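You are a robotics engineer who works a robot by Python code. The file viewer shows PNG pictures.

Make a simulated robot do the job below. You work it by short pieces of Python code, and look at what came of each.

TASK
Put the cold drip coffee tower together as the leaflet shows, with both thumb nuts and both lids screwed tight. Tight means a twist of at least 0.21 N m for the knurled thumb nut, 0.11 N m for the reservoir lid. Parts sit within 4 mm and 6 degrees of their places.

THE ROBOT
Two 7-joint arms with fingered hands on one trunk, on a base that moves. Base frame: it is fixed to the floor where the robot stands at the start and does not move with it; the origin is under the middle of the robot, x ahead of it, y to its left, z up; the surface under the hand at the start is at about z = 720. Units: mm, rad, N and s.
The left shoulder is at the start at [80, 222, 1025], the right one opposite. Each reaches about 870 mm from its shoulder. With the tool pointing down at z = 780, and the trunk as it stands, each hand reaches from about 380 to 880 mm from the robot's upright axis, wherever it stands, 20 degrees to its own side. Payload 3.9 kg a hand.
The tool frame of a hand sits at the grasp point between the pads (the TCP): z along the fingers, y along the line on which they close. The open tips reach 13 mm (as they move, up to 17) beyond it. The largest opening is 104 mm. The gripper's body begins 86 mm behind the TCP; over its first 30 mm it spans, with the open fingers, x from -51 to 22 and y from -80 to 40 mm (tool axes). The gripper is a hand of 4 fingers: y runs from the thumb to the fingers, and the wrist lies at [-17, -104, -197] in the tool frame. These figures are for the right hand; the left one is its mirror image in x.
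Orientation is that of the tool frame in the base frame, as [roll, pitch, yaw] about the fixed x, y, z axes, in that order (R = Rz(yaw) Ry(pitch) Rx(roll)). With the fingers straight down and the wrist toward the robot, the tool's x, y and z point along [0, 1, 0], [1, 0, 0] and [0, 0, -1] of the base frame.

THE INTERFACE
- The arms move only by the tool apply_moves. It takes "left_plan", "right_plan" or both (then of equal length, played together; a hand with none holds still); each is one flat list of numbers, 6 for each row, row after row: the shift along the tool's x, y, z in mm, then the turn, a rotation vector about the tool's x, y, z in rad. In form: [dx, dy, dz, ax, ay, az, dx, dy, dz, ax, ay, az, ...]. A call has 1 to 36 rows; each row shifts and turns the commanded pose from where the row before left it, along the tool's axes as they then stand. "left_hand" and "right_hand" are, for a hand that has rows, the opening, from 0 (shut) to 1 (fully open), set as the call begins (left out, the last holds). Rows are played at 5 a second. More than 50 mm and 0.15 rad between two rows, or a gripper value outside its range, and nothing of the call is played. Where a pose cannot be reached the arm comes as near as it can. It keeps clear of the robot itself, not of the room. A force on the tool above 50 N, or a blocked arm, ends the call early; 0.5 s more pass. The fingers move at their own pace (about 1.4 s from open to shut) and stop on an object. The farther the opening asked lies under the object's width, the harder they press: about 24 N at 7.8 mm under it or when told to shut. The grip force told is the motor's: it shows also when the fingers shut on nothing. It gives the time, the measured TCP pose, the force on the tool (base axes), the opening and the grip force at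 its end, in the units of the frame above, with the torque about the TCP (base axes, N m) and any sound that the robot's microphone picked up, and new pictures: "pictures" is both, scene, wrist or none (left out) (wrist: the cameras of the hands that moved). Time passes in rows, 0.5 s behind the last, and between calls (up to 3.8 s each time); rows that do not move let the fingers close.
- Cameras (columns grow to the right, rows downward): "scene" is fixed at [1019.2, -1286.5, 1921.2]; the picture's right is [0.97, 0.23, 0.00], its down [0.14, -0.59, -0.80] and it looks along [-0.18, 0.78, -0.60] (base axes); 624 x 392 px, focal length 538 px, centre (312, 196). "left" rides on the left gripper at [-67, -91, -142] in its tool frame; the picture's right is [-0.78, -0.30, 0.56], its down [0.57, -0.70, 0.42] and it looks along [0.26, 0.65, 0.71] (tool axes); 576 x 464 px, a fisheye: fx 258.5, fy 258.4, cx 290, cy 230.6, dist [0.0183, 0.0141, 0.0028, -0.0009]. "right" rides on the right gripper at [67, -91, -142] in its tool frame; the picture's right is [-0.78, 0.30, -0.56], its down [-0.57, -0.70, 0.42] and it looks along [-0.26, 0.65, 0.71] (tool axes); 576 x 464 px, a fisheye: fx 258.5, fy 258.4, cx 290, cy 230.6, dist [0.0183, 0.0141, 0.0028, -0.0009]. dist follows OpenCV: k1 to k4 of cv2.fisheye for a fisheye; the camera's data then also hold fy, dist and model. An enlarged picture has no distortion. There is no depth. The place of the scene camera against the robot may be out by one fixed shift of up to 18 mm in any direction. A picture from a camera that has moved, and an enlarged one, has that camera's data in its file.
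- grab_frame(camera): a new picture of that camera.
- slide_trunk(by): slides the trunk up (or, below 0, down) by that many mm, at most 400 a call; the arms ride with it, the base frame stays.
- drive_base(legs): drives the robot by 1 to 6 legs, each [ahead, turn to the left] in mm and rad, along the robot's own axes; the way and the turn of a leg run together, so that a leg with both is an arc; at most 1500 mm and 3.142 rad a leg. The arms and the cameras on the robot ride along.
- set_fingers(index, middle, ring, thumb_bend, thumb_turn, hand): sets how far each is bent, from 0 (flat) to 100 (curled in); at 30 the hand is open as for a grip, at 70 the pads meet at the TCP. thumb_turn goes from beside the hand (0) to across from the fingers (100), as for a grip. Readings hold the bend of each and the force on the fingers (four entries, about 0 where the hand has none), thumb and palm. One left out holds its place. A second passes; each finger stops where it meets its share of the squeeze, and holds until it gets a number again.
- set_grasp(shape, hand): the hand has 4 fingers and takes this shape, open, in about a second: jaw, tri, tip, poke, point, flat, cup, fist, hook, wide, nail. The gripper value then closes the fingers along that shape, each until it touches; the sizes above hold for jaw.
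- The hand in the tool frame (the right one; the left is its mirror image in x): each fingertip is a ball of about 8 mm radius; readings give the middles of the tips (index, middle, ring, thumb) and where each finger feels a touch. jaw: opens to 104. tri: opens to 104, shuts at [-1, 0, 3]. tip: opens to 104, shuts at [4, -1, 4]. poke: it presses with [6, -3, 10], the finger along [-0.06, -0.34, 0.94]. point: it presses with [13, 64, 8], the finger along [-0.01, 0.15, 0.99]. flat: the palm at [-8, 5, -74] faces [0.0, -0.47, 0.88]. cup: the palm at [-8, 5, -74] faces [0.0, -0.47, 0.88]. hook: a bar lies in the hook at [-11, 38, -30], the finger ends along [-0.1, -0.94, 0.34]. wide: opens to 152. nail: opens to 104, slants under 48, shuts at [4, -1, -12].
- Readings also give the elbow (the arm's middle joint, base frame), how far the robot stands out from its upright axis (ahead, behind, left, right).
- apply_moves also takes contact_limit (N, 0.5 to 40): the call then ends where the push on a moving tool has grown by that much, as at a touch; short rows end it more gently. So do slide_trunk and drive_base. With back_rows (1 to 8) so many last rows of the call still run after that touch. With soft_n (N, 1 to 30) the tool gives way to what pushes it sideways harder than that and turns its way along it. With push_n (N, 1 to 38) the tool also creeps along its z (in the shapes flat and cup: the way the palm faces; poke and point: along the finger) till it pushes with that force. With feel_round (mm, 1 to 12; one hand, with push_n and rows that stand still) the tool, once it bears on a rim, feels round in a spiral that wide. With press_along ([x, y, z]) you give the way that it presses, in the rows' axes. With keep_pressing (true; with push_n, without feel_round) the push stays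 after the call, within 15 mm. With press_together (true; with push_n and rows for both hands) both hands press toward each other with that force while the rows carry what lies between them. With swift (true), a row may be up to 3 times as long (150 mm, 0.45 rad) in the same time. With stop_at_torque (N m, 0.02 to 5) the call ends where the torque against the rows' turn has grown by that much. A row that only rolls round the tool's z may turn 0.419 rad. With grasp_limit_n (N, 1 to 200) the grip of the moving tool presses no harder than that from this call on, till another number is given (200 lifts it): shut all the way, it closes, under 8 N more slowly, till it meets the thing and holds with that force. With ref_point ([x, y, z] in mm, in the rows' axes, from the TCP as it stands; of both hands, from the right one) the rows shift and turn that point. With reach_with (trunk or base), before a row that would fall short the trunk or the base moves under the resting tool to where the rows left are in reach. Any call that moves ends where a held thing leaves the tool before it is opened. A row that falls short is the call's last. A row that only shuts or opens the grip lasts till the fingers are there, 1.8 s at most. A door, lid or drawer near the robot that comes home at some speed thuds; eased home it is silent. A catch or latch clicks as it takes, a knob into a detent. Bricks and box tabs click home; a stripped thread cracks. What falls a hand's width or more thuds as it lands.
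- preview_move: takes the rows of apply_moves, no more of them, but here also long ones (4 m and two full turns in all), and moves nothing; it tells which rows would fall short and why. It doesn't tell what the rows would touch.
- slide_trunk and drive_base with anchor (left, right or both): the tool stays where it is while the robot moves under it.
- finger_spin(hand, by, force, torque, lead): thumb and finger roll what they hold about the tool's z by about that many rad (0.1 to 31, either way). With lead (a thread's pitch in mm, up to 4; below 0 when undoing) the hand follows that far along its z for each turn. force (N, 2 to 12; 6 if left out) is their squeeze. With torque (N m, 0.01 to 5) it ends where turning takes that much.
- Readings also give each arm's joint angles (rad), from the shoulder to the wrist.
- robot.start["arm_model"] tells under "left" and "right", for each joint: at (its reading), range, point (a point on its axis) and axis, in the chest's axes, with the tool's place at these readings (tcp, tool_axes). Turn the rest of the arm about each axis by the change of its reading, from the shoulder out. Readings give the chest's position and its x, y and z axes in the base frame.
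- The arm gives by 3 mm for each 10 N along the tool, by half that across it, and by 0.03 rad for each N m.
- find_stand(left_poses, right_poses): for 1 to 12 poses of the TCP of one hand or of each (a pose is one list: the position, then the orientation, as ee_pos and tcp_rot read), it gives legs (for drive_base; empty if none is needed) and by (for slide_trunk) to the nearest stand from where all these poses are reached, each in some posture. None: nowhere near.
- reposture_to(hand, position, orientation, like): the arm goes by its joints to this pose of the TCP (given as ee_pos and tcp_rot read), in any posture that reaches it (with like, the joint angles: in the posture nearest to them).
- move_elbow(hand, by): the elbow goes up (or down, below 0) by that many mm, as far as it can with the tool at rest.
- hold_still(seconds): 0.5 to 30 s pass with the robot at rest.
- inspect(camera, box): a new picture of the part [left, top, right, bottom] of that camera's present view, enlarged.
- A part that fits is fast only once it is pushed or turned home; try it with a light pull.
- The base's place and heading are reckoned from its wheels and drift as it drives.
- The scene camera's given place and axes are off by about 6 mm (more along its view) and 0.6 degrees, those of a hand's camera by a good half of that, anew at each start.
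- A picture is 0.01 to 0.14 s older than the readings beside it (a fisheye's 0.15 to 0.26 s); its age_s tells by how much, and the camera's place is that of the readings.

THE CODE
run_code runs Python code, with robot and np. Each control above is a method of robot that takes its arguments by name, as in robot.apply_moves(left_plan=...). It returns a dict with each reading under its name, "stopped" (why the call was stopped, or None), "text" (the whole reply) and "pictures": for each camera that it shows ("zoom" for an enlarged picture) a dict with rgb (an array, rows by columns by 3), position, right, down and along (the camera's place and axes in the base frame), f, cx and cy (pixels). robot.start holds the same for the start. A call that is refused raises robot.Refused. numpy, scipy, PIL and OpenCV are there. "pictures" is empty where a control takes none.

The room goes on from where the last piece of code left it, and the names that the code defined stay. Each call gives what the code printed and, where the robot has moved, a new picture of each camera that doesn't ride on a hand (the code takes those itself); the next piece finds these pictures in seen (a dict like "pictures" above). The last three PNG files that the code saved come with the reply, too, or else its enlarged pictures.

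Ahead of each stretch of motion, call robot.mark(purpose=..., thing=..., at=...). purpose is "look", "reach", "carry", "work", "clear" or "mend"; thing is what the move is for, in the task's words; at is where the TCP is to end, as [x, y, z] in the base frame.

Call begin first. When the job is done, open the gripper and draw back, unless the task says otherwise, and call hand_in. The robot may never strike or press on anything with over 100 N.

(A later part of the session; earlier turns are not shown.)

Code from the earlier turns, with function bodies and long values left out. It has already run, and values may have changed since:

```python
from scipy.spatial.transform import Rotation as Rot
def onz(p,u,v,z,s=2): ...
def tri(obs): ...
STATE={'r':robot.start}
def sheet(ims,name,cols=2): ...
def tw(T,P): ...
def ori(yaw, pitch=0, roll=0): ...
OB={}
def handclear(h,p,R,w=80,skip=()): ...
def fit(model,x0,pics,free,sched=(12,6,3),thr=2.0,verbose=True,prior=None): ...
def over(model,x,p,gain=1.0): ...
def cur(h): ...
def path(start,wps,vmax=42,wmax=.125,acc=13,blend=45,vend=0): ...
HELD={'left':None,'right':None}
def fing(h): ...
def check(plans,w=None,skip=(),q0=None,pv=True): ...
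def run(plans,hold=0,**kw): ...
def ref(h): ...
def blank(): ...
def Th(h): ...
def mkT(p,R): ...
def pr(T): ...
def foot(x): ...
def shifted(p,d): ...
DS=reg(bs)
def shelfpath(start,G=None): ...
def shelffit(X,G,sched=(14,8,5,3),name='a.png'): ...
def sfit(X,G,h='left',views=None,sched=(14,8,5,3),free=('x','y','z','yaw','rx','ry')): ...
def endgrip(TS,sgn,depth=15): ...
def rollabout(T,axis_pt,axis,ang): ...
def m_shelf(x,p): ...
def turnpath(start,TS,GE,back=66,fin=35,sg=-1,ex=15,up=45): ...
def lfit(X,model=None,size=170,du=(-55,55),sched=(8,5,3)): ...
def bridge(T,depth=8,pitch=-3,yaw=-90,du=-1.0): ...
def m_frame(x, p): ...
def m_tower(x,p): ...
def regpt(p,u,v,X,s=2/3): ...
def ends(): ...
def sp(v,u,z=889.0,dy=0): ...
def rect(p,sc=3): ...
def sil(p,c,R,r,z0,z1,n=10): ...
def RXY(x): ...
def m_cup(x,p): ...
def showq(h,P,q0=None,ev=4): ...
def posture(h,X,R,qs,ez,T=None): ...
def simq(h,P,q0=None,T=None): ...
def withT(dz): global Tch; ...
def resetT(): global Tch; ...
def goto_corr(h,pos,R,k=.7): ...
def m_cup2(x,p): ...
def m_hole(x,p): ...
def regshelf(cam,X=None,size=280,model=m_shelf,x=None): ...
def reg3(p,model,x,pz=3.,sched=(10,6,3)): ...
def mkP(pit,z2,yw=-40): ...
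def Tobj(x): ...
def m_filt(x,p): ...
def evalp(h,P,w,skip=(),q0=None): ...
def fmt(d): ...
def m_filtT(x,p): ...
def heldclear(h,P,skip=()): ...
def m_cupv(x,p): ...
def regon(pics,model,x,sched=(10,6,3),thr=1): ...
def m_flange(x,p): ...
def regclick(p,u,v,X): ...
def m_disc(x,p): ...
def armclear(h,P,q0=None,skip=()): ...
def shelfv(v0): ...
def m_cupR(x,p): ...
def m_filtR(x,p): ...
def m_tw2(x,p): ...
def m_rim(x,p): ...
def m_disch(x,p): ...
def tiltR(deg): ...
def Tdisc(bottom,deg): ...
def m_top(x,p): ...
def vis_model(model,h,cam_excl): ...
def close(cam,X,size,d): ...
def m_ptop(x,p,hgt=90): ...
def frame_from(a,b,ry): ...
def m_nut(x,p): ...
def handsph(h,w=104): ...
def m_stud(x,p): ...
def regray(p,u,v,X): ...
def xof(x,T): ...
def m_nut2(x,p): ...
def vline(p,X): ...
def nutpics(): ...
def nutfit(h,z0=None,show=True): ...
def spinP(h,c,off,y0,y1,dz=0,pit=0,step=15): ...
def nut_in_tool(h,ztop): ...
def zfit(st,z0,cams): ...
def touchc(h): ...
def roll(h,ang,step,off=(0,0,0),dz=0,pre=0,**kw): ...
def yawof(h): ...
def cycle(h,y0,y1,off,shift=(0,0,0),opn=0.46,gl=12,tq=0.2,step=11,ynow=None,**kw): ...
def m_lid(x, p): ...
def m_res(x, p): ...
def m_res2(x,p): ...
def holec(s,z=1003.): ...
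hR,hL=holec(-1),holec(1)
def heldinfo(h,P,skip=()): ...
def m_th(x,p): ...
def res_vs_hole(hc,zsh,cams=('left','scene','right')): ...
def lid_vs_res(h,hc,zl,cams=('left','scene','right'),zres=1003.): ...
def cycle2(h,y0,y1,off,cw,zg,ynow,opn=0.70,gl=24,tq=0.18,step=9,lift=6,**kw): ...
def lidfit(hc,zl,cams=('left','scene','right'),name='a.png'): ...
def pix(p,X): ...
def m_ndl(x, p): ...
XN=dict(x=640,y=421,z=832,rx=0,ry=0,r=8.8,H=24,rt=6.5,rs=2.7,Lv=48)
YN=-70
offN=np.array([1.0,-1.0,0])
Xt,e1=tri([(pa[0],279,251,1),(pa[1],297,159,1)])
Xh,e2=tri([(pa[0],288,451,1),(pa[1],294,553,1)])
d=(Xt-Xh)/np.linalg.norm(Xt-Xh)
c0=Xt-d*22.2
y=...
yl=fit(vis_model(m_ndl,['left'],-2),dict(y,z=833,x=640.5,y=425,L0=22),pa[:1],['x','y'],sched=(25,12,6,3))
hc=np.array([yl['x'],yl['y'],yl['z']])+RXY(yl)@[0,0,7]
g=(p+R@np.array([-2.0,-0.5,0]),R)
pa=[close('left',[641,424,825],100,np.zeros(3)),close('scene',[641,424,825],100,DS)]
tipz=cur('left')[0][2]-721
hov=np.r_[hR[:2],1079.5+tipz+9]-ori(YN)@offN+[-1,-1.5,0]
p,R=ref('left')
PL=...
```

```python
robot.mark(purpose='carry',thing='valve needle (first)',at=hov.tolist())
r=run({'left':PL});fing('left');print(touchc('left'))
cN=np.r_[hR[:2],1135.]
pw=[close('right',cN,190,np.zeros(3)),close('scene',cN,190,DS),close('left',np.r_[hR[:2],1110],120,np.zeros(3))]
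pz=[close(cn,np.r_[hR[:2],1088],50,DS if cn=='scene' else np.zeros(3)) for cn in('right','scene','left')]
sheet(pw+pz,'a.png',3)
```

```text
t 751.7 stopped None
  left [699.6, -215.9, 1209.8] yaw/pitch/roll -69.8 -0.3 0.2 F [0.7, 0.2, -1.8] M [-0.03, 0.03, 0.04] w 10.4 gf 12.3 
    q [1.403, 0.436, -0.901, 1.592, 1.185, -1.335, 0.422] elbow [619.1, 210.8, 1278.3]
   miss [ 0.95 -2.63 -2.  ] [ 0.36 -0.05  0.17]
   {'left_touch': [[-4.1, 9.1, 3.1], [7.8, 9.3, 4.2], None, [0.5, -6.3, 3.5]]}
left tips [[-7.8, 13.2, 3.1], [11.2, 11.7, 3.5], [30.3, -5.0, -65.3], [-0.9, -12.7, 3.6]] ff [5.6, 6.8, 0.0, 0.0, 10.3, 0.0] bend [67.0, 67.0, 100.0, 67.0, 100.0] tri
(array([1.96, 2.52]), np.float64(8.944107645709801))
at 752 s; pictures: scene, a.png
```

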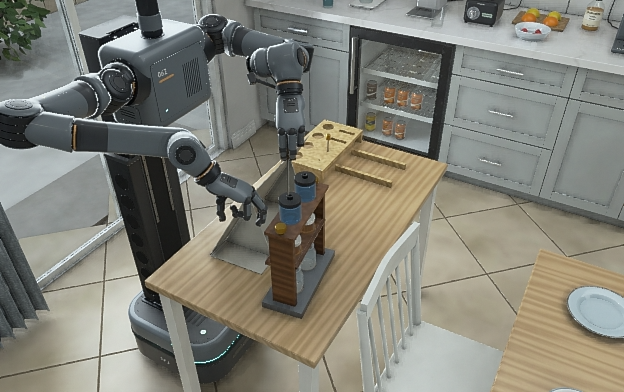

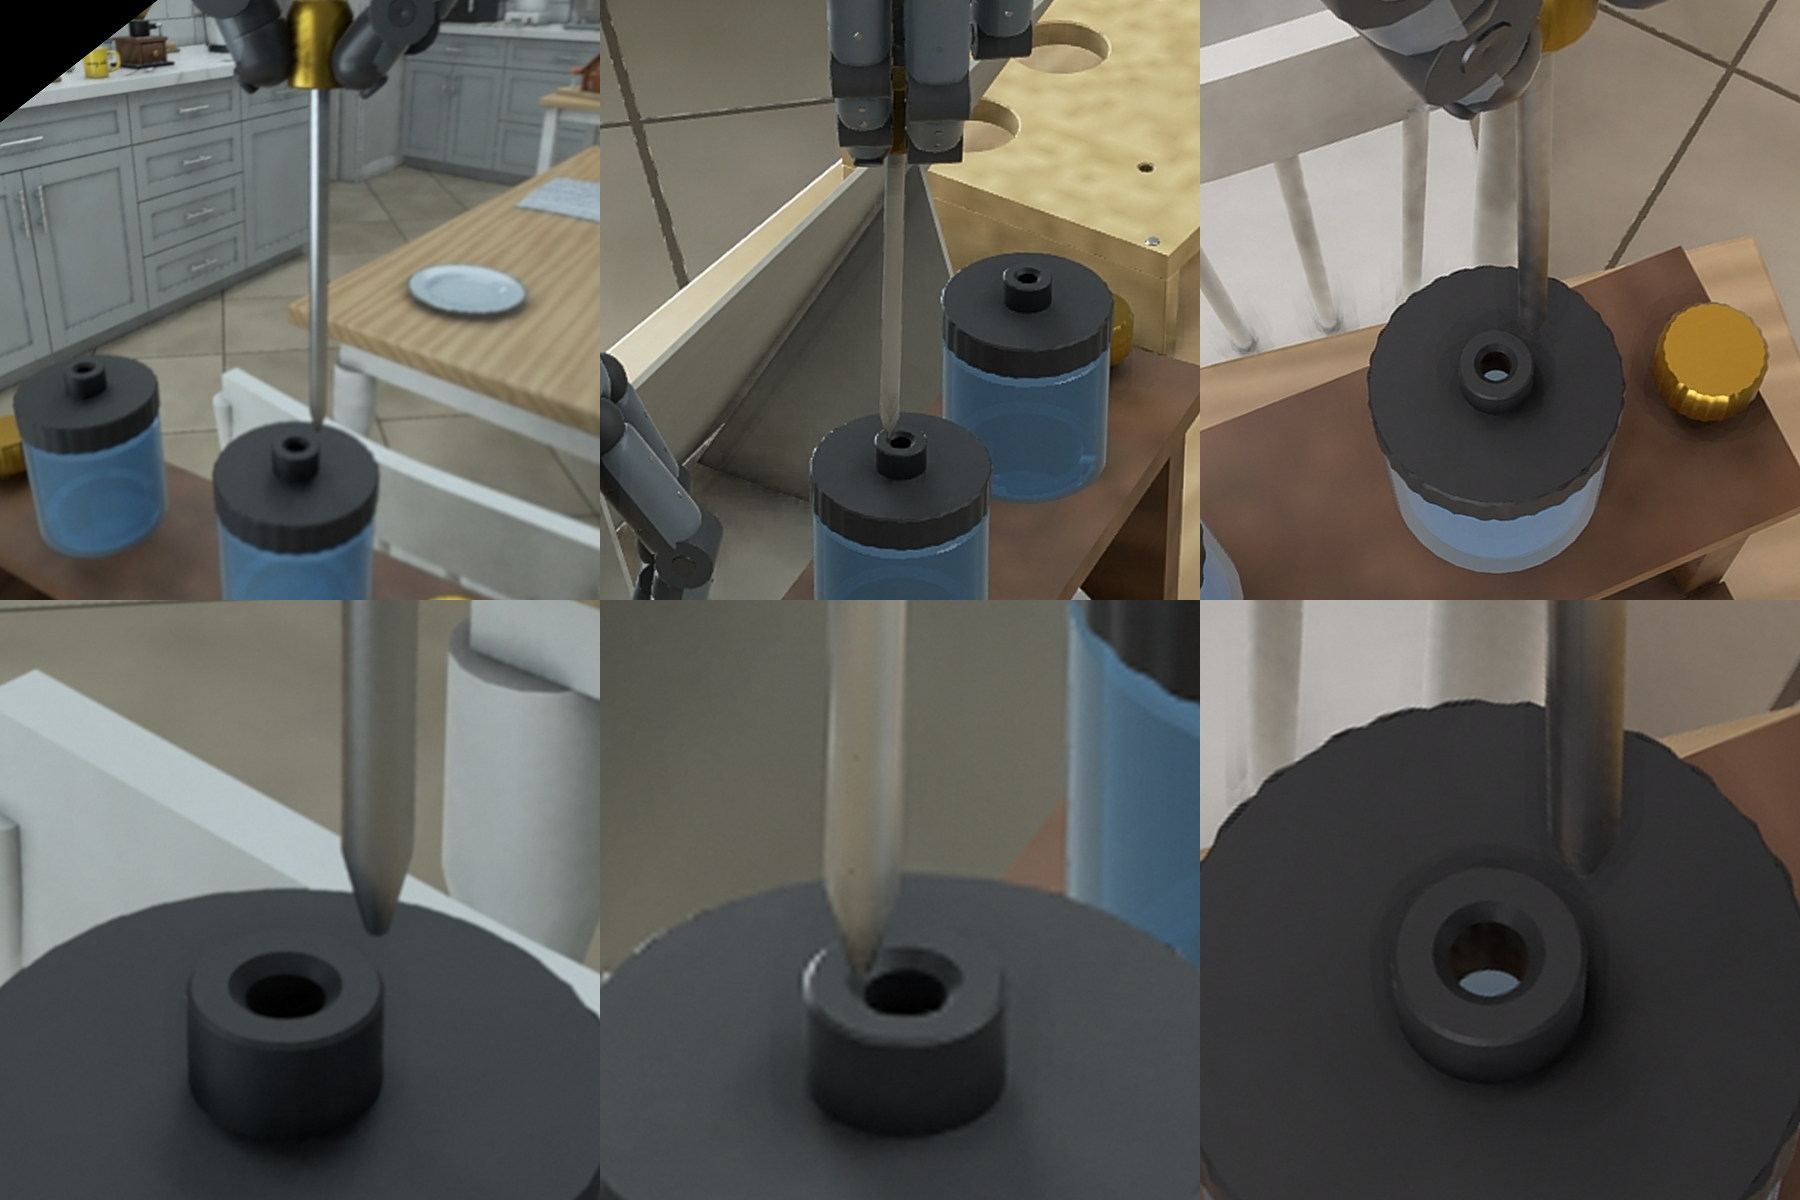

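```python
def needle_off(hc,pz,holes,tips,pw=None,heads=None):
    H=np.r_[hc[:2],1079.5];P=[regray(p,u,v,H) for p,(u,v) in zip(pz,holes)]
    X,e=tri([(p,u,v,1) for p,(u,v) in zip(P,tips)]);print('tip off',(X-H).round(2),e)
    if pw:
        W=[shifted(w,q['position']-p['position']) for w,q,p in zip(pw,P,pz)]
        Y,e=tri([(p,u,v,1) for p,(u,v) in zip(W,heads)]);print('head off',(Y-H).round(2),e,'length',np.linalg.norm(Y-X).round(1));return X,Y,H
    return X,None,H
X,Y,H=needle_off(hR,pz,[(285,383),(306,381),(289,350)],[(377,332),(262,381),(383,268)],pw[:2],[(317,84),(296,150)])
print(tw(np.linalg.inv(Th('left')),[X,Y]))
```

```text
tip off [-0.63 -9.04  7.31] [0.8, 0.9, 0.2]
head off [  0.73  -7.67 119.7 ] [2.5, 2.5] length 112.4
[[ -1.61   4.1  122.96]
 [  0.48   2.65  10.58]]
at 752 s; pictures: none, as the robot has not moved
```

```python
def Tline(X,Y):
    d=(Y-X)/np.linalg.norm(Y-X);ax=np.cross([0,0,1.],d);return mkT(X,Rot.from_rotvec(ax).as_matrix())
p,R=ref('left');D=mkT(H+[0,0,3.0],np.eye(3))@np.linalg.inv(Tline(X,Y));g=pr(D@mkT(p,R));print(g[0]-p)
robot.mark(purpose='carry',thing='valve needle (first)',at=g[0].tolist())
r=run({'left':path((p,R),[(g[0]+[0,0,2],g[1],2),g],vmax=6,acc=4)})
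def npics(hc):
    cN=np.r_[hc[:2],1135.]
    pw=[close('right',cN,190,np.zeros(3)),close('scene',cN,190,DS),close('left',np.r_[hc[:2],1110],120,np.zeros(3))]
    pz=[close(cn,np.r_[hc[:2],1088],50,DS if cn=='scene' else np.zeros(3)) for cn in('right','scene','left')]
    sheet(pw+pz,'a.png',3);return pw,pz
pw,pz=npics(hR)
```

```text
[-0.88  7.51 -4.27]
t 752.7 stopped None
  left [698.3, -207.1, 1205.9] yaw/pitch/roll -70.0 -0.7 0.9 F [0.9, 0.4, -1.3] M [-0.02, -0.04, -0.01] w 10.4 gf 12.1 
    q [1.388, 0.457, -0.904, 1.628, 1.176, -1.342, 0.428] elbow [621.1, 215.7, 1276.3]
   miss [ 0.54 -1.34 -1.63] [0.27 0.13 0.  ]
   {'left_touch': [[-4.4, 9.1, 1.9], [8.9, 9.0, 4.2], None, [-0.6, -6.3, 2.5]]}
at 753 s; pictures: scene, a.png
```

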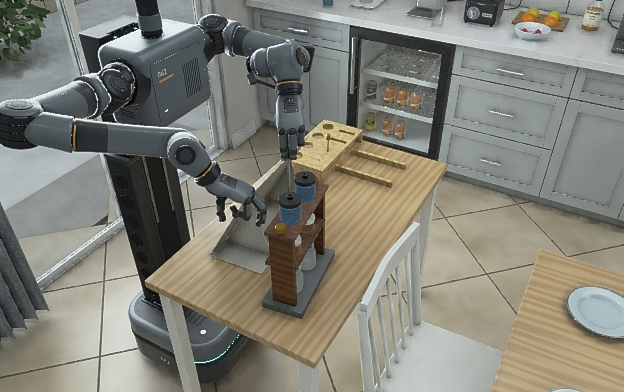

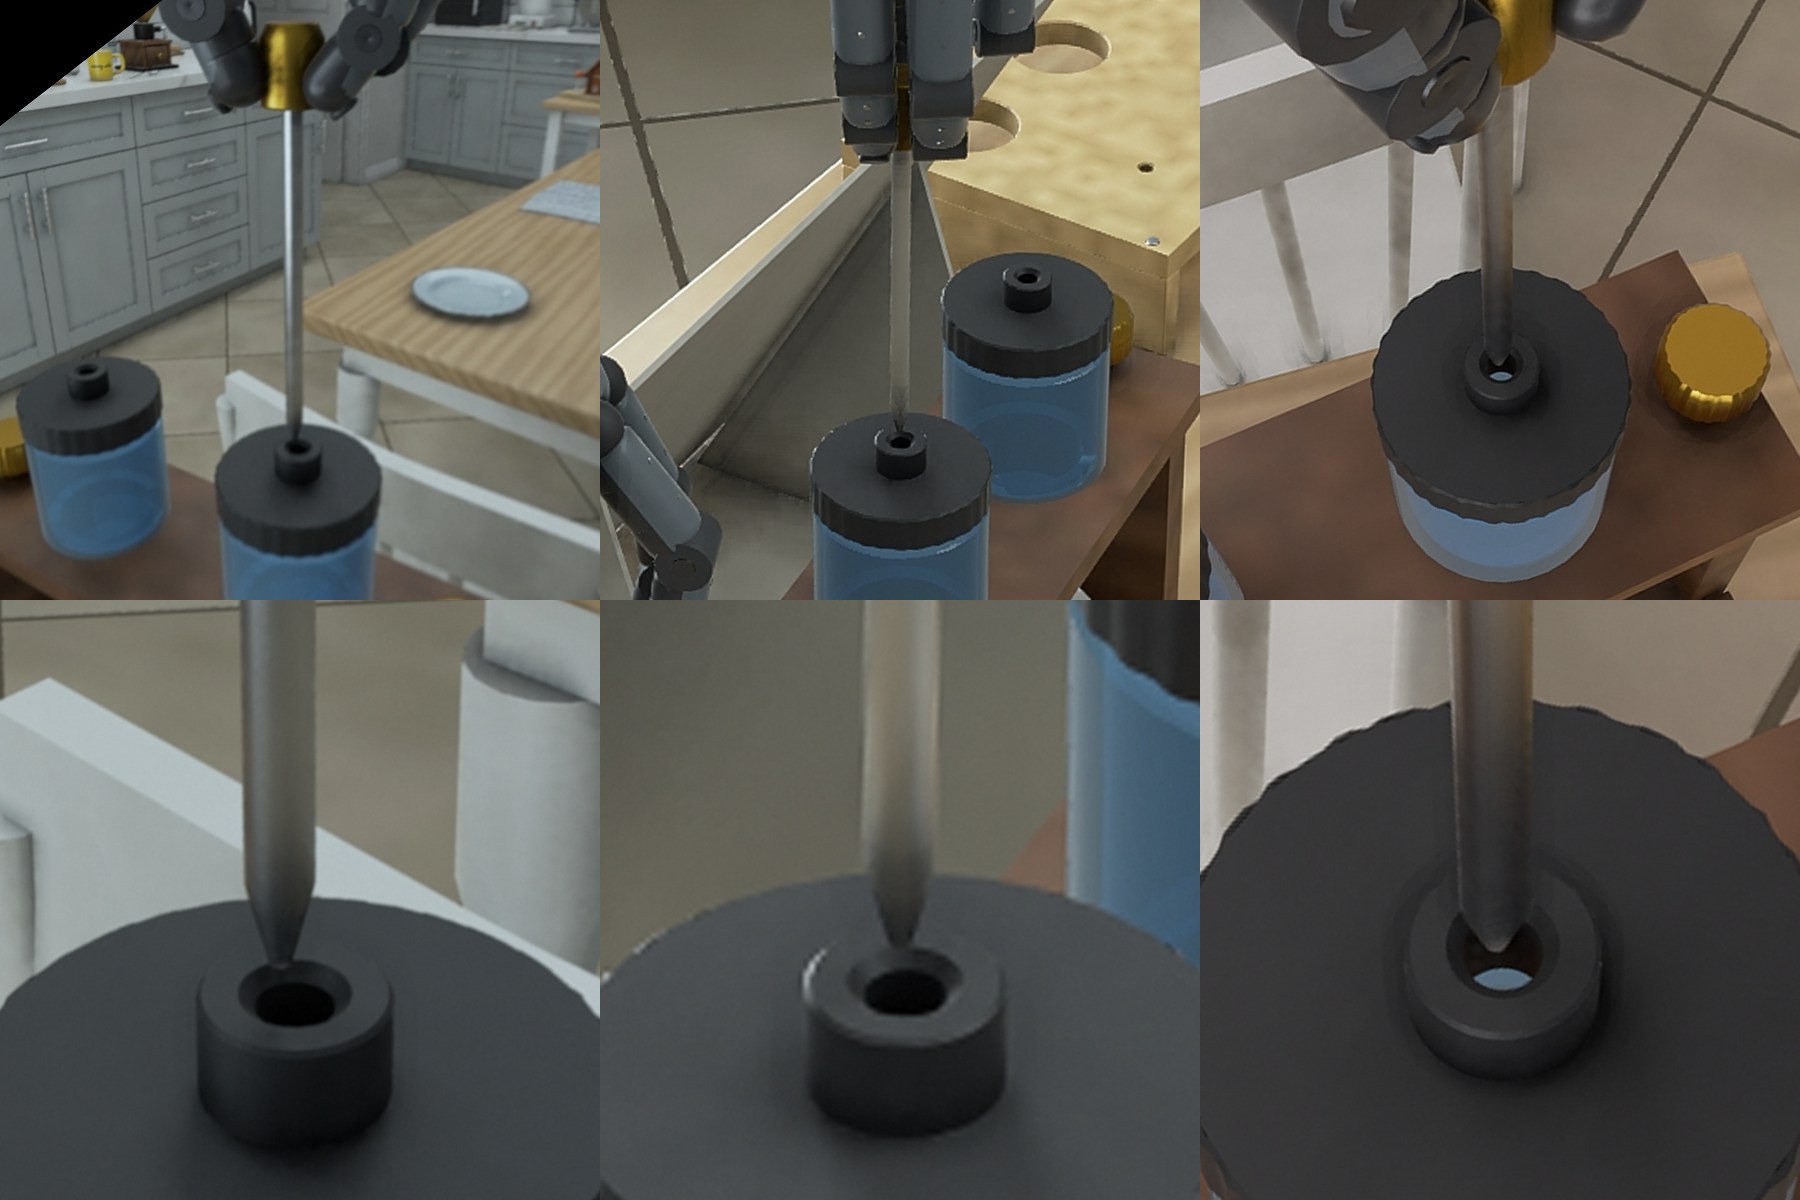

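```python
p,R=ref('left');p1=p+[0.3,-1.1,0]
PL=path((p,R),[(p1+[0,0,-3],R,1),(p1+[0,0,-118],R)],vmax=5,acc=1.5)
print(len(PL))
robot.mark(purpose='work',thing='valve needle (first)',at=(p1+[0,0,-115]).tolist())
r=run({'left':PL},contact_limit=4);fing('left')
def npics2(hc):
    pw=[close(cn,np.r_[hc[:2],1085],70,DS if cn=='scene' else np.zeros(3)) for cn in('right','scene','left')]
    pz=[close(cn,np.r_[hc[:2],1020],170,DS if cn=='scene' else np.zeros(3)) for cn in('right','scene','left')]
    sheet(pw+pz,'a.png',3);return pw,pz
pw,pz=npics2(hR)
```

```text
27
t 758.3 stopped None
  left [698.3, -206.6, 1087.9] yaw/pitch/roll -70.0 -0.5 0.9 F [0.3, -0.8, 1.7] M [-0.04, -0.05, -0.03] w 10.4 gf 12.5 
    q [1.196, 0.442, -1.033, 1.655, 0.998, -1.18, 0.436] elbow [610.9, 232.6, 1215.3]
   miss [ 0.24  0.26 -1.63] [0.06 0.06 0.  ]
   {'left_touch': [[-4.2, 8.6, 3.6], [7.4, 8.8, 4.1], None, [-0.2, -5.8, 3.1]]}
left tips [[-7.8, 13.2, 3.1], [11.2, 11.7, 3.5], [30.3, -5.0, -65.3], [0.0, -12.2, 3.0]] ff [6.4, 7.4, 0.1, 0.0, 10.1, 0.0] bend [67.0, 67.0, 100.0, 67.0, 100.0] tri
at 758 s; pictures: scene, a.png
```

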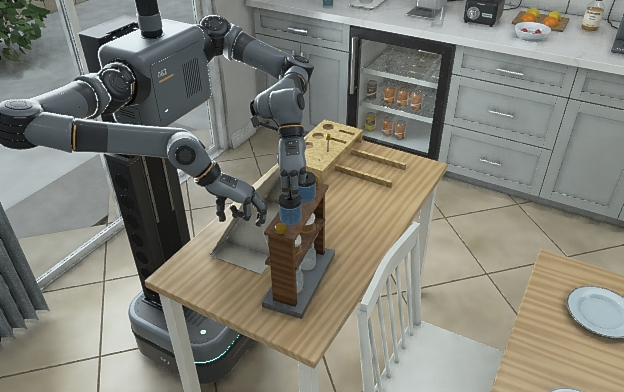

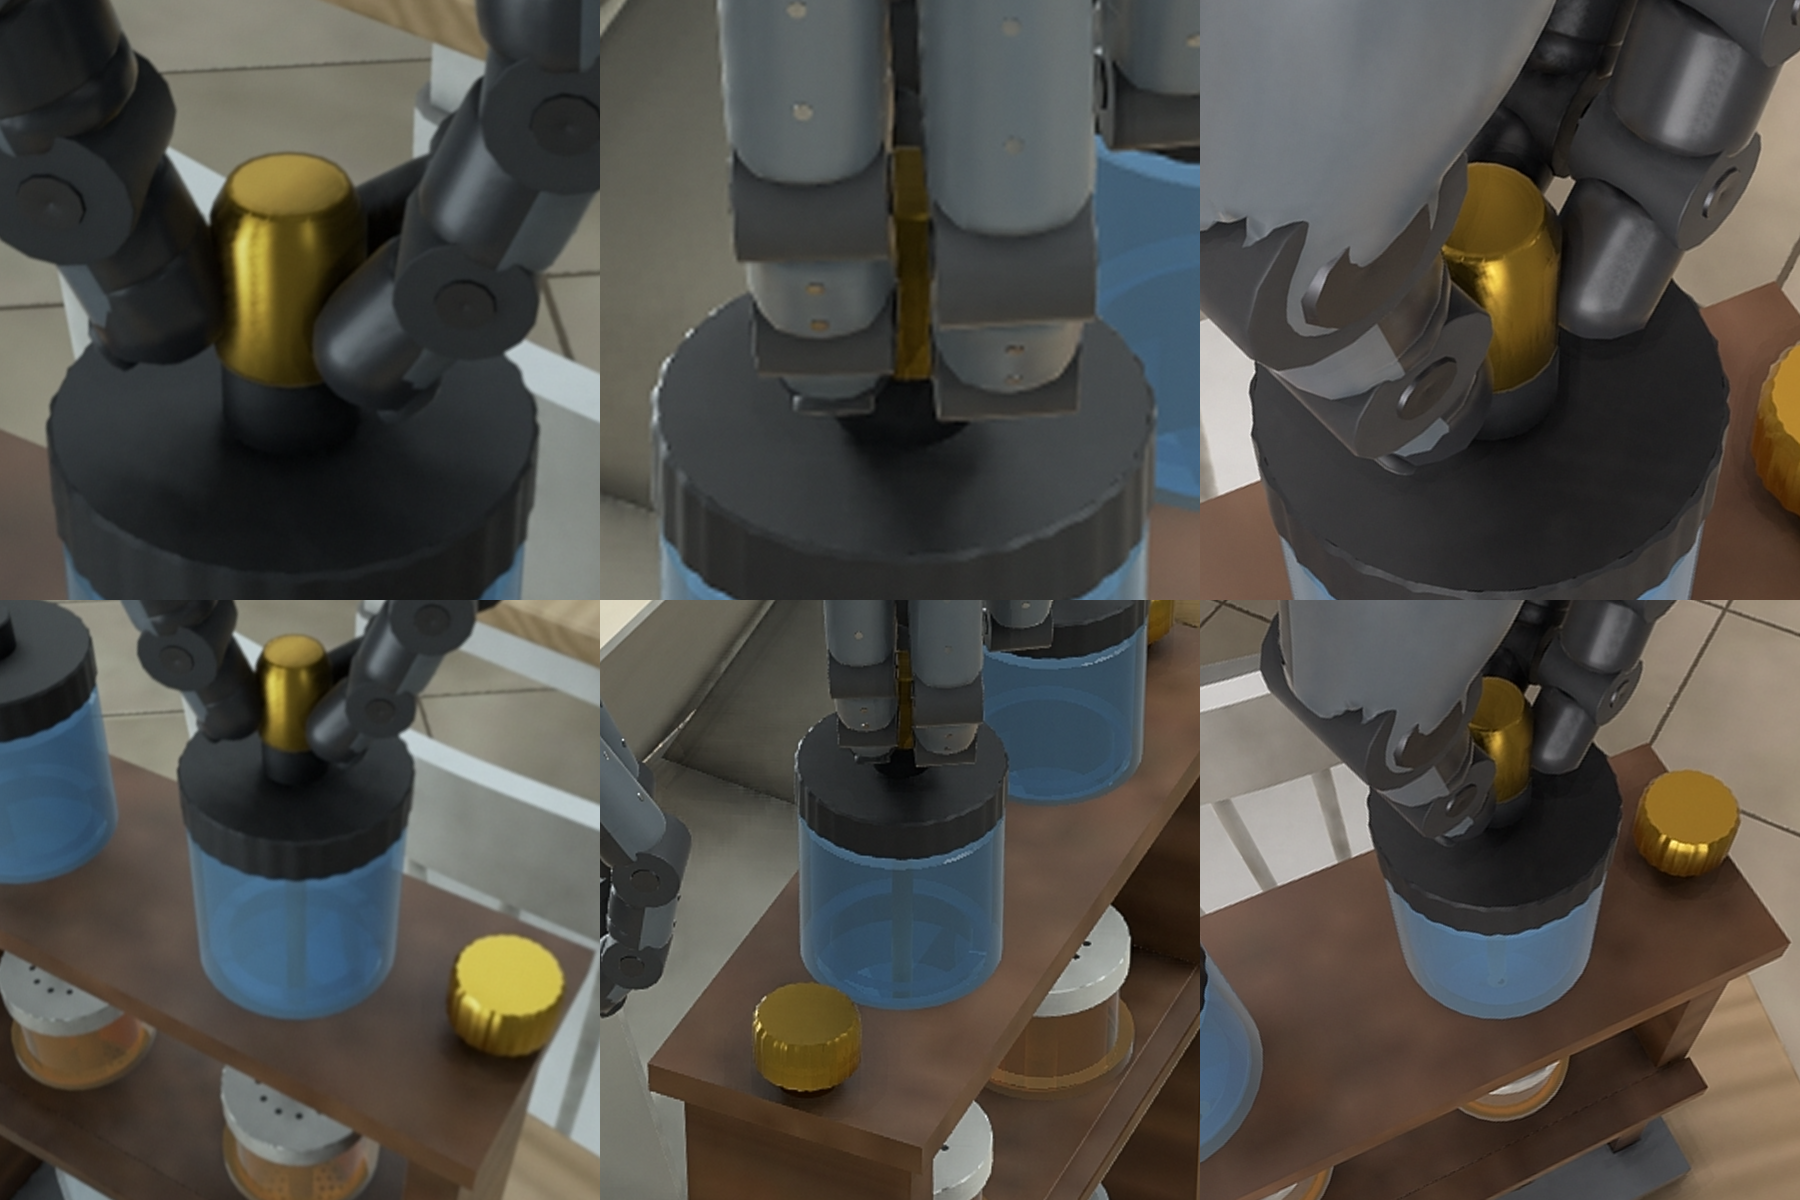

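```python
HELD['left']=None;OB['ndR']=(np.r_[hR[:2],1091],np.eye(3),(8,8,11))
N2=np.array([661.5,492,844.5]);gN=N2-ori(YN)@offN+[-3,-0.5,0]
p,R=ref('left')
PL=[(p,R)]+path((p,R),[(p+[0,0,44],ori(-70),14),((760,200,1105),ori(-70),120),((690,440,960),None,50),(gN+[0,0,48],ori(YN))])
e=evalp('left',PL[3:],38);print(len(PL),fmt(e),armclear('left',PL));showq('left',PL,None,3);print([handclear('left',p_,R_,38)[:2] for p_,R_ in PL[:10]])
```

```text
25 J4 2.16 J6 0.79 dq 0.32 lim 0.35 cl 18 em 0.0009 q [-0.67  1.35  0.27  1.71  2.07 -0.98 -1.37] el [ 324.  570. 1246.] (155, 'lidL')
     3 [ 698. -207. 1119.] [ 1.23  0.45 -0.99  1.66  1.05 -1.22  0.43] [ 612.  231. 1228.]
     6 [ 714. -104. 1126.] [ 1.08  0.74 -0.87  1.93  1.14 -1.25  0.36] [ 608.  326. 1220.]
     9 [ 732.   15. 1118.] [ 0.85  1.06 -0.69  2.12  1.31 -1.19  0.19] [ 567.  428. 1224.]
     12 [ 748.  134. 1107.] [ 0.57  1.37 -0.44  2.16  1.58 -1.08 -0.1 ] [ 503.  505. 1256.]
     15 [ 742.  249. 1072.] [ 0.07  1.68 -0.11  2.12  1.93 -0.88 -0.5 ] [ 432.  546. 1317.]
     18 [ 716.  351. 1014.] [-0.62  1.64  0.39  2.01  2.08 -0.86 -0.87] [ 377.  563. 1316.]
     21 [684. 446. 948.] [-0.7   1.44  0.38  1.84  2.07 -0.97 -1.18] [ 337.  572. 1273.]
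     24 [660. 487. 897.] [-0.67  1.35  0.28  1.73  2.07 -0.99 -1.35] [ 324.  570. 1248.]
     25 [658. 490. 892.] [-0.67  1.35  0.27  1.71  2.07 -0.99 -1.37] [ 323.  570. 1245.]
[(-1, 'lidR'), (5, 'ndR'), (11, 'ndR'), (18, 'ndR'), (29, 'ndR'), (36, 'lidL'), (33, 'lidL'), (39, 'lidL'), (68, 'lidL'), (96, 'nutL')]
at 758 s; pictures: none, as the robot has not moved
```

```python
for via in ([((775,0,1118),ori(-70),60),((790,230,970),ori(-66),100),((690,440,915),None,50)],[((775,0,1118),ori(-68),60),((800,220,950),ori(-58),100),((700,440,910),ori(-60),50)]):
    PL=[(p,R)]+path((p,R),[(p+[0,0,44],ori(-70),14)]+via+[(gN+[0,0,48],ori(YN))])
    e=evalp('left',PL[3:],38);print(len(PL),fmt(e),armclear('left',PL));showq('left',PL,None,3);print(min([handclear('left',p_,R_,38)[:2] for p_,R_ in PL[4:]]))
```

```text
25 J4 2.01 J6 0.64 dq 0.2 lim 0.4 cl 18 em 0.0003 q [-0.72  1.64  0.11  1.66  2.46 -0.82 -1.57] el [ 367.  566. 1310.] (155, 'lidL')
     3 [ 698. -207. 1119.] [ 1.23  0.45 -0.99  1.66  1.05 -1.22  0.43] [ 612.  231. 1229.]
     6 [ 735. -108. 1126.] [ 1.1   0.71 -0.87  1.85  1.16 -1.23  0.31] [ 610.  317. 1224.]
     9 [ 772.    5. 1109.] [ 0.91  0.98 -0.73  1.95  1.31 -1.18  0.1 ] [ 580.  405. 1222.]
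     12 [ 782.  110. 1048.] [ 0.63  1.21 -0.62  2.01  1.4  -1.03 -0.09] [ 526.  477. 1220.]
     15 [781. 214. 986.] [ 0.35  1.39 -0.52  1.98  1.57 -0.85 -0.36] [ 473.  522. 1237.]
     18 [746. 322. 946.] [-0.03  1.6  -0.32  1.95  1.92 -0.69 -0.75] [ 423.  551. 1285.]
     21 [695. 428. 917.] [-0.58  1.73  0.03  1.8   2.4  -0.67 -1.31] [ 391.  558. 1328.]
     24 [661. 485. 895.] [-0.71  1.64  0.12  1.68  2.44 -0.81 -1.54] [ 367.  566. 1311.]
     25 [658. 490. 892.] [-0.72  1.63  0.12  1.66  2.44 -0.82 -1.56] [ 365.  567. 1308.]
(26, 'n2')
25 J4 2.02 J6 0.54 dq 0.24 lim 0.34 cl 18 em 0.0004 q [-0.71  1.68  0.08  1.65  2.52 -0.8  -1.61] el [ 374.  564. 1318.] (155, 'lidL')
     3 [ 698. -207. 1120.] [ 1.23  0.45 -0.99  1.66  1.05 -1.22  0.43] [ 612.  231. 1229.]
     6 [ 735. -106. 1126.] [ 1.1   0.72 -0.87  1.86  1.15 -1.23  0.33] [ 610.  319. 1223.]
     9 [ 774.    8. 1106.] [ 0.9   0.99 -0.73  1.96  1.28 -1.17  0.15] [ 578.  408. 1221.]
     12 [ 787.  108. 1036.] [ 0.62  1.19 -0.66  2.02  1.3  -1.    0.02] [ 525.  475. 1215.]
     15 [790. 209. 967.] [ 0.35  1.36 -0.59  1.98  1.41 -0.79 -0.17] [ 475.  518. 1228.]
     18 [754. 320. 932.] [ 0.01  1.6  -0.42  1.96  1.78 -0.59 -0.56] [ 426.  550. 1282.]
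     21 [703. 429. 911.] [-0.51  1.75 -0.06  1.8   2.41 -0.59 -1.24] [ 396.  556. 1330.]
     24 [662. 485. 894.] [-0.7   1.68  0.08  1.67  2.51 -0.78 -1.57] [ 374.  564. 1318.]
     25 [658. 490. 892.] [-0.71  1.67  0.09  1.65  2.5  -0.8  -1.6 ] [ 372.  565. 1316.]
(26, 'n2')
at 758 s; pictures: none, as the robot has not moved
```

```python
cands=[]
for via in ([((750,260,1130),ori(-85),120),((690,450,980),ori(-80),60)],[((740,280,1135),ori(-90),130),((675,470,1010),ori(-85),70)],[((745,250,1125),ori(-78),120),((685,455,985),ori(-75),60)]):
    PL=[(p,R)]+path((p,R),[(p+[0,0,44],ori(-70),14)]+via+[(gN+[0,0,48],ori(YN))])
    e=evalp('left',PL[3:],38);print(len(PL),fmt(e),armclear('left',PL));cands.append((e['el'][2],PL,e))
_,PL,e=min(cands,key=lambda c:c[0]);showq('left',PL,None,3)
if e['el'][2]<1225 and e['dq']<.3 and e['lim']>.2:
    robot.mark(purpose='reach',thing='valve needle (second)',at=PL[-1][0].tolist())
    r=run({'left':PL},left_hand=0.38)
    pa=[close('left',N2+[0,0,-15],100,np.zeros(3)),close('scene',N2+[0,0,-15],100,DS),close('right',np.r_[hR[:2],1075],100,np.zeros(3))]
    sheet(pa,'a.png',3)
```

```text
25 J4 2.13 J6 1.03 dq 0.24 lim 0.38 cl 20 em 0.0007 q [-0.65  1.29  0.29  1.72  2.   -1.03 -1.34] el [ 317.  568. 1232.] (155, 'lidL')
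26 J4 2.14 J6 1.08 dq 0.24 lim 0.37 cl 20 em 0.0008 q [-0.62  1.22  0.32  1.73  1.93 -1.08 -1.31] el [ 310.  564. 1214.] (155, 'lidL')
25 J4 2.18 J6 1.02 dq 0.29 lim 0.34 cl 20 em 0.0004 q [-0.63  1.24  0.31  1.73  1.95 -1.07 -1.32] el [ 312.  565. 1220.] (155, 'lidL')
     3 [ 698. -207. 1119.] [ 1.23  0.45 -0.99  1.66  1.05 -1.22  0.43] [ 612.  231. 1229.]
     6 [ 707. -102. 1134.] [ 1.08  0.74 -0.85  1.94  1.2  -1.25  0.29] [ 608.  327. 1223.]
     9 [ 717.   19. 1134.] [ 0.86  1.07 -0.63  2.12  1.46 -1.23  0.01] [ 568.  429. 1230.]
     12 [ 728.  140. 1135.] [ 0.58  1.36 -0.34  2.13  1.8  -1.22 -0.37] [ 505.  504. 1259.]
     15 [ 730.  260. 1122.] [ 0.14  1.6   0.01  2.01  2.12 -1.23 -0.81] [ 440.  544. 1301.]
     18 [ 709.  370. 1076.] [-0.43  1.54  0.46  1.91  2.15 -1.3  -1.1 ] [ 381.  564. 1288.]
     21 [ 677.  460. 1002.] [-0.62  1.35  0.52  1.81  2.04 -1.33 -1.3 ] [ 333.  570. 1250.]
     24 [661. 487. 913.] [-0.63  1.24  0.37  1.75  1.94 -1.14 -1.31] [ 312.  565. 1221.]
     26 [658. 490. 892.] [-0.62  1.21  0.32  1.73  1.92 -1.09 -1.31] [ 309.  563. 1213.]
t 764.9 stopped None
  left [660.7, 491.2, 891.6] yaw/pitch/roll -70.3 0.3 0.1 F [-0.5, 0.5, -0.3] M [-0.02, 0.0, 0.01] w 40.2 gf 0.0 
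    q [-0.599, 1.171, 0.337, 1.726, 1.878, -1.126, -1.309] elbow [307.8, 560.2, 1201.8]
   miss [ 2.8   0.98 -0.9 ] [-0.21 -0.2  -0.35]
at 765 s; pictures: scene, a.png
```

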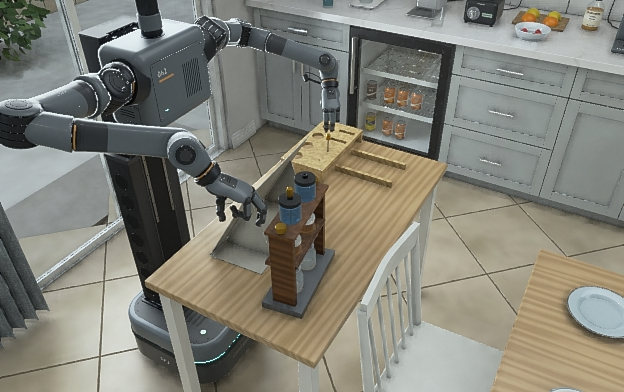

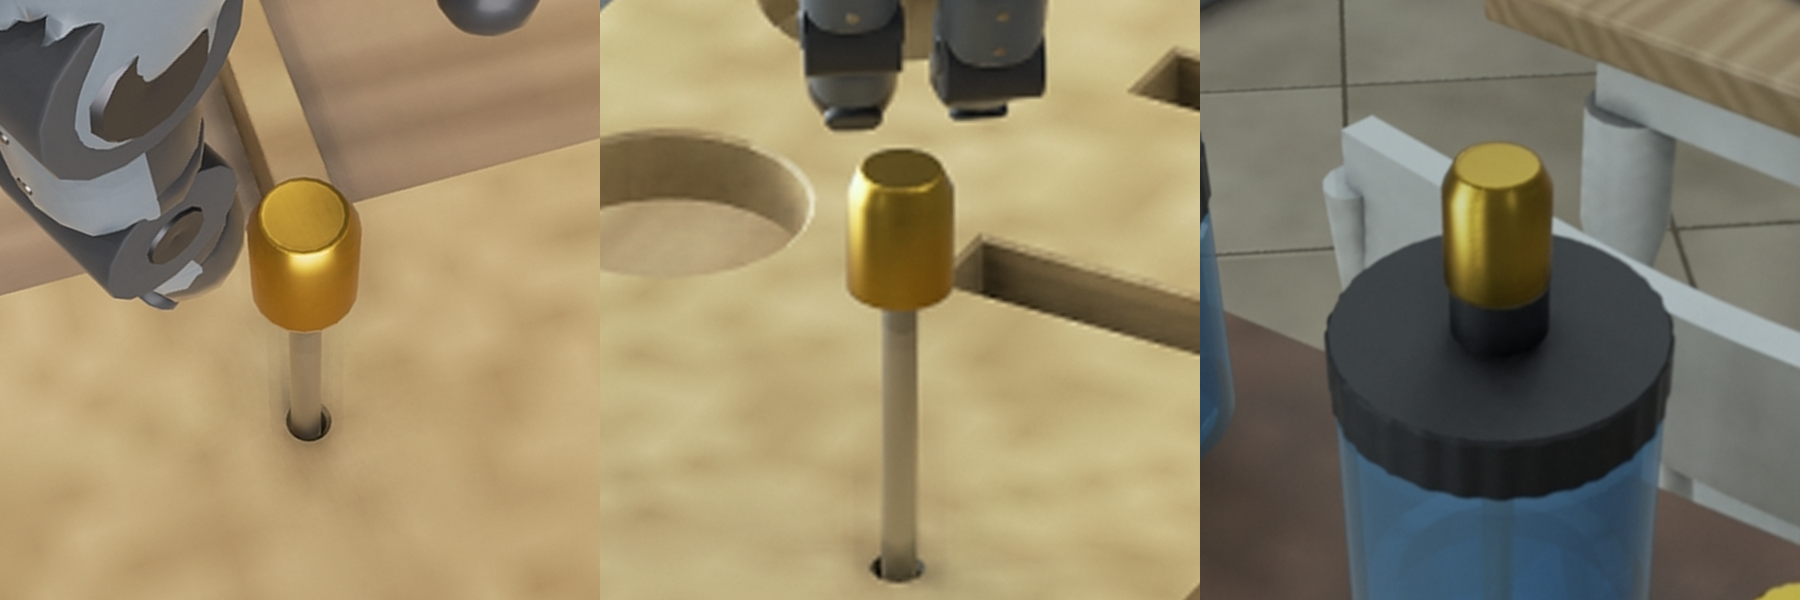

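```python
Xt,e1=tri([(pa[0],303,215,1),(pa[1],300,168,1)]);Xh,e2=tri([(pa[0],308,422,1),(pa[1],297,569,1)]);print(Xt,e1,Xh,e2)
d=(Xt-Xh)/np.linalg.norm(Xt-Xh);c0=Xt-d*22.2
y=fit(m_ndl,dict(XN,x=c0[0],y=c0[1],z=c0[2],rx=-np.degrees(d[1]),ry=np.degrees(d[0]),L0=18),pa[:2],['x','y','z','rx','ry'],sched=(8,5,3))
hc=np.array([y['x'],y['y'],y['z']])+RXY(y)@[0,0,7];dt=tw(np.linalg.inv(Th('left')),hc)[0];print(hc,dt)
p,R=ref('left');g=(p+R@np.array([dt[0]-1.2,dt[1]-0.5,0])+[-0.8,0,-47],R)
robot.mark(purpose='reach',thing='valve needle (second)',at=g[0].tolist())
if np.linalg.norm(dt[:2])<8:
    r=run({'left':path((p,R),[(g[0]+[0,0,30],R,8),g],vmax=18,acc=7)});fing('left')
    pa=[close('left',hc-[0,0,5],80,np.zeros(3)),close('scene',hc-[0,0,5],80,DS)]
    yl=fit(vis_model(m_ndl,['left'],-2),dict(y,z=833,L0=22),pa[:1],['x','y'],sched=(25,12,6,3))
    hc=np.array([yl['x'],yl['y'],yl['z']])+RXY(yl)@[0,0,7];print(hc,tw(np.linalg.inv(Th('left')),hc))
    sheet([over(m_ndl,yl,p) for p in pa],'a.png',2)
```

```text
[661.81 491.46 854.67] [0.3, 0.3] [661.94 489.68 777.51] [0.0, 0.0]
{'x': 662.2, 'y': 490.88, 'z': 832.57, 'rx': -1.34, 'ry': -0.23} n [57, 64] med 0.61
[662.17 491.04 839.57] [ 1.23  0.4  52.04]
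t 766.3 stopped None
  left [659.4, 491.4, 844.3] yaw/pitch/roll -70.5 0.0 0.2 F [-0.6, 0.7, 0.7] M [0.05, 0.03, 0.0] w 40.2 gf 0.0 
    q [-0.499, 1.112, 0.209, 1.628, 1.827, -1.096, -1.377] elbow [316.3, 550.9, 1174.4]
   miss [ 2.3   1.08 -1.2 ] [ 0.05 -0.23 -0.46]
left tips [[-8.6, 28.2, 3.5], [10.7, 27.8, 4.2], [29.9, -7.0, -54.5], [-0.1, -29.5, 3.0]] ff [0.0, 0.1, 0.0, 0.1, 0.0, 0.0] bend [55.0, 54.0, 95.0, 55.0, 100.0] tri
{'x': 662.42, 'y': 489.05} n [53] med 0.4
[662.39 489.21 840.  ] [[2.07 3.06 4.31]]
at 766 s; pictures: scene, a.png
```

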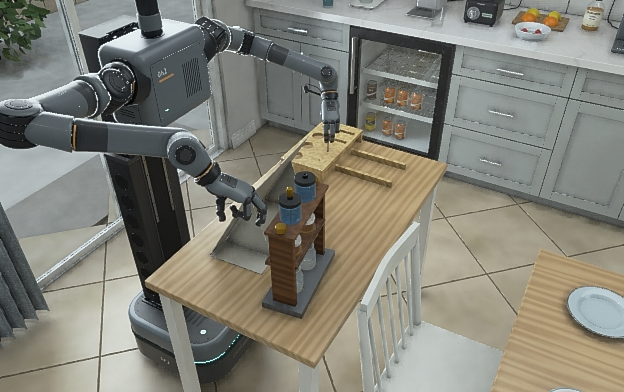

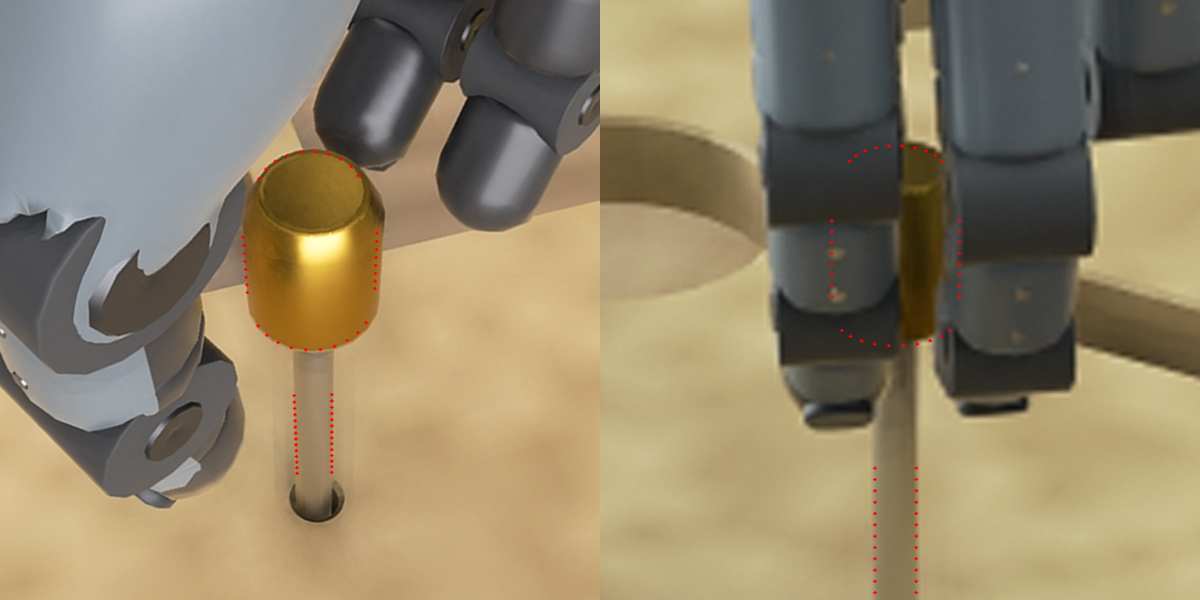

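```python
p,R=ref('left');g=(p+R@np.array([0.3,1.0,0]),R)
r=run({'left':[g]*7},left_hand=0.0,grasp_limit_n=12);fing('left');tc=touchc('left');print(tc)
HELD['left']=[[0,0,0,10]]+[[0,0,z,4] for z in range(20,121,10)];OBn2=OB.pop('n2',None)
hLn=np.array([717.2,-108.6]);hov=np.r_[hLn,1213]-ori(YN)@np.array([0.5,3,0])+[-1,1.5,0]
p,R=ref('left')
PL=path((p,R),[(p+[0,0,95],None,25),((750,330,1135),ori(-75),100),((755,-10,1240),ori(-70),70),(hov+[0,0,15],ori(YN),10),(hov,ori(YN))],acc=10)
e=evalp('left',PL,20);print(len(PL),fmt(e));hi=heldinfo('left',PL,('rack',));print(hi)
if tc is not None and e['lim']>.2 and e['J6']>.6 and min(x[1] for x in hi)>4:
    robot.mark(purpose='carry',thing='valve needle (second)',at=hov.tolist())
    r=run({'left':PL});fing('left');print(touchc('left'))
    pw,pz=npics(hLn)
```

```text
t 768.2 stopped None
  left [661.1, 490.6, 843.5] yaw/pitch/roll -70.5 0.0 0.2 F [0.6, 0.7, 0.6] M [-0.02, -0.04, 0.04] w 10.1 gf 8.2 
    q [-0.497, 1.11, 0.208, 1.63, 1.826, -1.094, -1.374] elbow [316.3, 550.9, 1174.4]
   miss [ 3.38  1.12 -2.  ] [ 0.05 -0.23 -0.46]
   {'left_mean force': [0.13, 0.05, 0.35], 'left_touch': [[-5.2, 8.0, 3.6], [7.1, 5.6, 3.8], None, [-1.2, -9.3, 3.3]]}
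left tips [[-7.4, 13.3, 4.2], [11.5, 10.3, 3.8], [30.4, -6.9, -55.4], [0.0, -15.2, 2.9]] ff [2.4, 4.3, 0.1, 0.0, 6.3, 0.1] bend [67.0, 68.0, 96.0, 65.0, 100.0] tri
(array([-0.38,  0.  ]), np.float64(9.33928445412846))
25 J4 1.98 J6 0.7 dq 0.32 lim 0.03 cl 62 em 0.4763 q [-1.12  2.54  1.48  1.8   1.9  -0.77  0.28] el [ 524.  397. 1441.]
[(1, 219, 'sheet'), (2, 219, 'sheet'), (3, 219, 'sheet'), (4, 220, 'sheet'), (5, 206, 'sheet'), (6, 186, 'sheet'), (7, 169, 'sheet'), (8, 151, 'sheet'), (9, 133, 'sheet'), (10, 114, 'sheet'), (11, 100, 'sheet'), (12, 95, 'sheet'), (13, 102, 'sheet'), (14, 117, 'sheet'), (15, 133, 'sheet'), (16, 149, 'sheet'), (17, 130, 'nutL'), (18, 106, 'nutL'), (19, 91, 'nutL'), (20, 60, 'lidL'), (21, 37, 'lidL'), (22, 28, 'lidL'), (23, 25, 'lidL'), (24, 15, 'lidL'), (25, 10, 'lidL')]
at 768 s; pictures: scene
```

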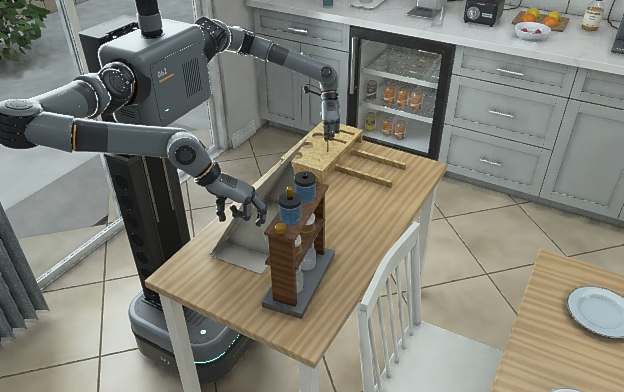

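```python
tail=[((755,-10,1240),ori(-72),70),(hov+[0,0,15],ori(YN),10),(hov,ori(YN))]
cands=[]
for via in ([((675,470,1010),ori(-85),50),((740,280,1135),ori(-90),110)],[((700,420,990),ori(-80),50),((760,200,1120),ori(-85),110)],[((730,380,975),ori(-75),60),((780,170,1110),ori(-80),110)],[((740,330,1060),ori(-85),100)]):
    PL=path((p,R),[(p+[0,0,90],None,22)]+via+tail,acc=10)
    e=evalp('left',PL,20);hi=heldinfo('left',PL,('rack',));print(len(PL),fmt(e),min(hi[:-2],key=lambda x:x[1]));cands.append(PL)
    q0=posture('left',p,R,np.array(STATE['r']['left_joint angles']),1190);print('    higher start',fmt(evalp('left',PL,20,q0=q0)))
    q0=posture('left',p,R,np.array(STATE['r']['left_joint angles']),1135);print('    lower start',fmt(evalp('left',PL,20,q0=q0)))
```

```text
25 J4 2.05 J6 1.09 dq 0.28 lim 0.46 cl 62 em 0.0007 q [ 1.3   0.81 -0.86  1.9   1.35 -1.3   0.39] el [ 621.  322. 1286.] (23, 25, 'lidL')
    higher start J4 2.05 J6 1.06 dq 0.36 lim 0.45 cl 62 em 0.0007 q [ 1.3   0.81 -0.86  1.9   1.35 -1.29  0.39] el [ 621.  322. 1287.]
    lower start J4 2.05 J6 1.25 dq 0.17 lim 0.46 cl 62 em 0.0007 q [ 1.25  0.76 -0.8   1.9   1.31 -1.35  0.38] el [ 621.  315. 1271.]
24 J4 2.04 J6 1.09 dq 0.21 lim 0.48 cl 62 em 0.0007 q [ 1.26  0.78 -0.82  1.9   1.32 -1.33  0.38] el [ 621.  317. 1276.] (22, 25, 'lidL')
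    higher start J4 2.04 J6 1.06 dq 0.23 lim 0.45 cl 62 em 0.0007 q [ 1.27  0.79 -0.83  1.9   1.33 -1.32  0.39] el [ 621.  319. 1279.]
    lower start J4 2.03 J6 1.25 dq 0.15 lim 0.48 cl 62 em 0.0007 q [ 1.21  0.72 -0.75  1.9   1.27 -1.4   0.37] el [ 620.  308. 1256.]
24 J4 2.01 J6 1.09 dq 0.17 lim 0.48 cl 62 em 0.0007 q [ 1.24  0.75 -0.79  1.9   1.3  -1.36  0.38] el [ 621.  313. 1267.] (22, 25, 'lidL')
    higher start J4 2.01 J6 1.05 dq 0.17 lim 0.45 cl 62 em 0.0007 q [ 1.25  0.76 -0.8   1.9   1.31 -1.35  0.38] el [ 621.  315. 1271.]
    lower start J4 2.01 J6 1.25 dq 0.14 lim 0.51 cl 62 em 0.0007 q [ 1.18  0.68 -0.71  1.89  1.24 -1.44  0.35] el [ 619.  302. 1245.]
24 J4 2.09 J6 1.09 dq 0.18 lim 0.42 cl 62 em 0.0007 q [ 1.27  0.78 -0.83  1.9   1.33 -1.33  0.39] el [ 621.  318. 1277.] (22, 25, 'lidL')
    higher start J4 2.1 J6 1.06 dq 0.2 lim 0.42 cl 62 em 0.0007 q [ 1.28  0.79 -0.84  1.9   1.33 -1.32  0.39] el [ 621.  319. 1280.]
    lower start J4 2.09 J6 1.25 dq 0.15 lim 0.42 cl 62 em 0.0007 q [ 1.22  0.73 -0.76  1.9   1.27 -1.39  0.37] el [ 620.  309. 1259.]
at 768 s; pictures: none, as the robot has not moved
```

```python
PL=cands[3];check({'left':PL},w={'left':20},skip=('rack',))
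robot.mark(purpose='carry',thing='valve needle (second)',at=hov.tolist())
r=run({'left':PL});fing('left');print(touchc('left'))
pw,pz=npics(hLn)
```

```text
rows 24 {('left', 'hand'): (100, 'sheet', 42, 'row 9'), ('left', 'arm'): (243, 'sheet', 5, 'row 24'), ('left', 'held'): (10, 'lidL', 11, 'row 24')} between arms 195
   left end q [ 1.27  0.78 -0.83  1.9   1.33 -1.33  0.39] elbow [ 621.  318. 1277.] limit margin 0.42
   every row is in reach
t 773.5 stopped None
  left [716.4, -104.8, 1209.6] yaw/pitch/roll -70.1 0.1 0.2 F [-0.2, 0.4, -0.7] M [-0.02, 0.05, -0.02] w 9.7 gf 11.7 
    q [1.239, 0.757, -0.812, 1.899, 1.288, -1.339, 0.375] elbow [619.6, 314.7, 1271.0]
   miss [ 1.7  -0.35 -3.4 ] [-0.03 -0.19 -0.12]
   {'left_touch': [[-3.8, 7.6, 2.7], [8.0, 6.6, 4.2], None, [0.5, -9.2, 3.1]]}
left tips [[-8.5, 12.0, 2.9], [11.1, 9.0, 4.5], [29.9, -4.3, -64.2], [0.0, -15.2, 2.9]] ff [4.8, 8.2, 0.1, 0.0, 11.0, 0.0] bend [68.0, 69.0, 100.0, 65.0, 100.0] tri
(array([1.5 , 0.01]), np.float64(9.259970038637073))
at 773 s; pictures: scene, a.png
```

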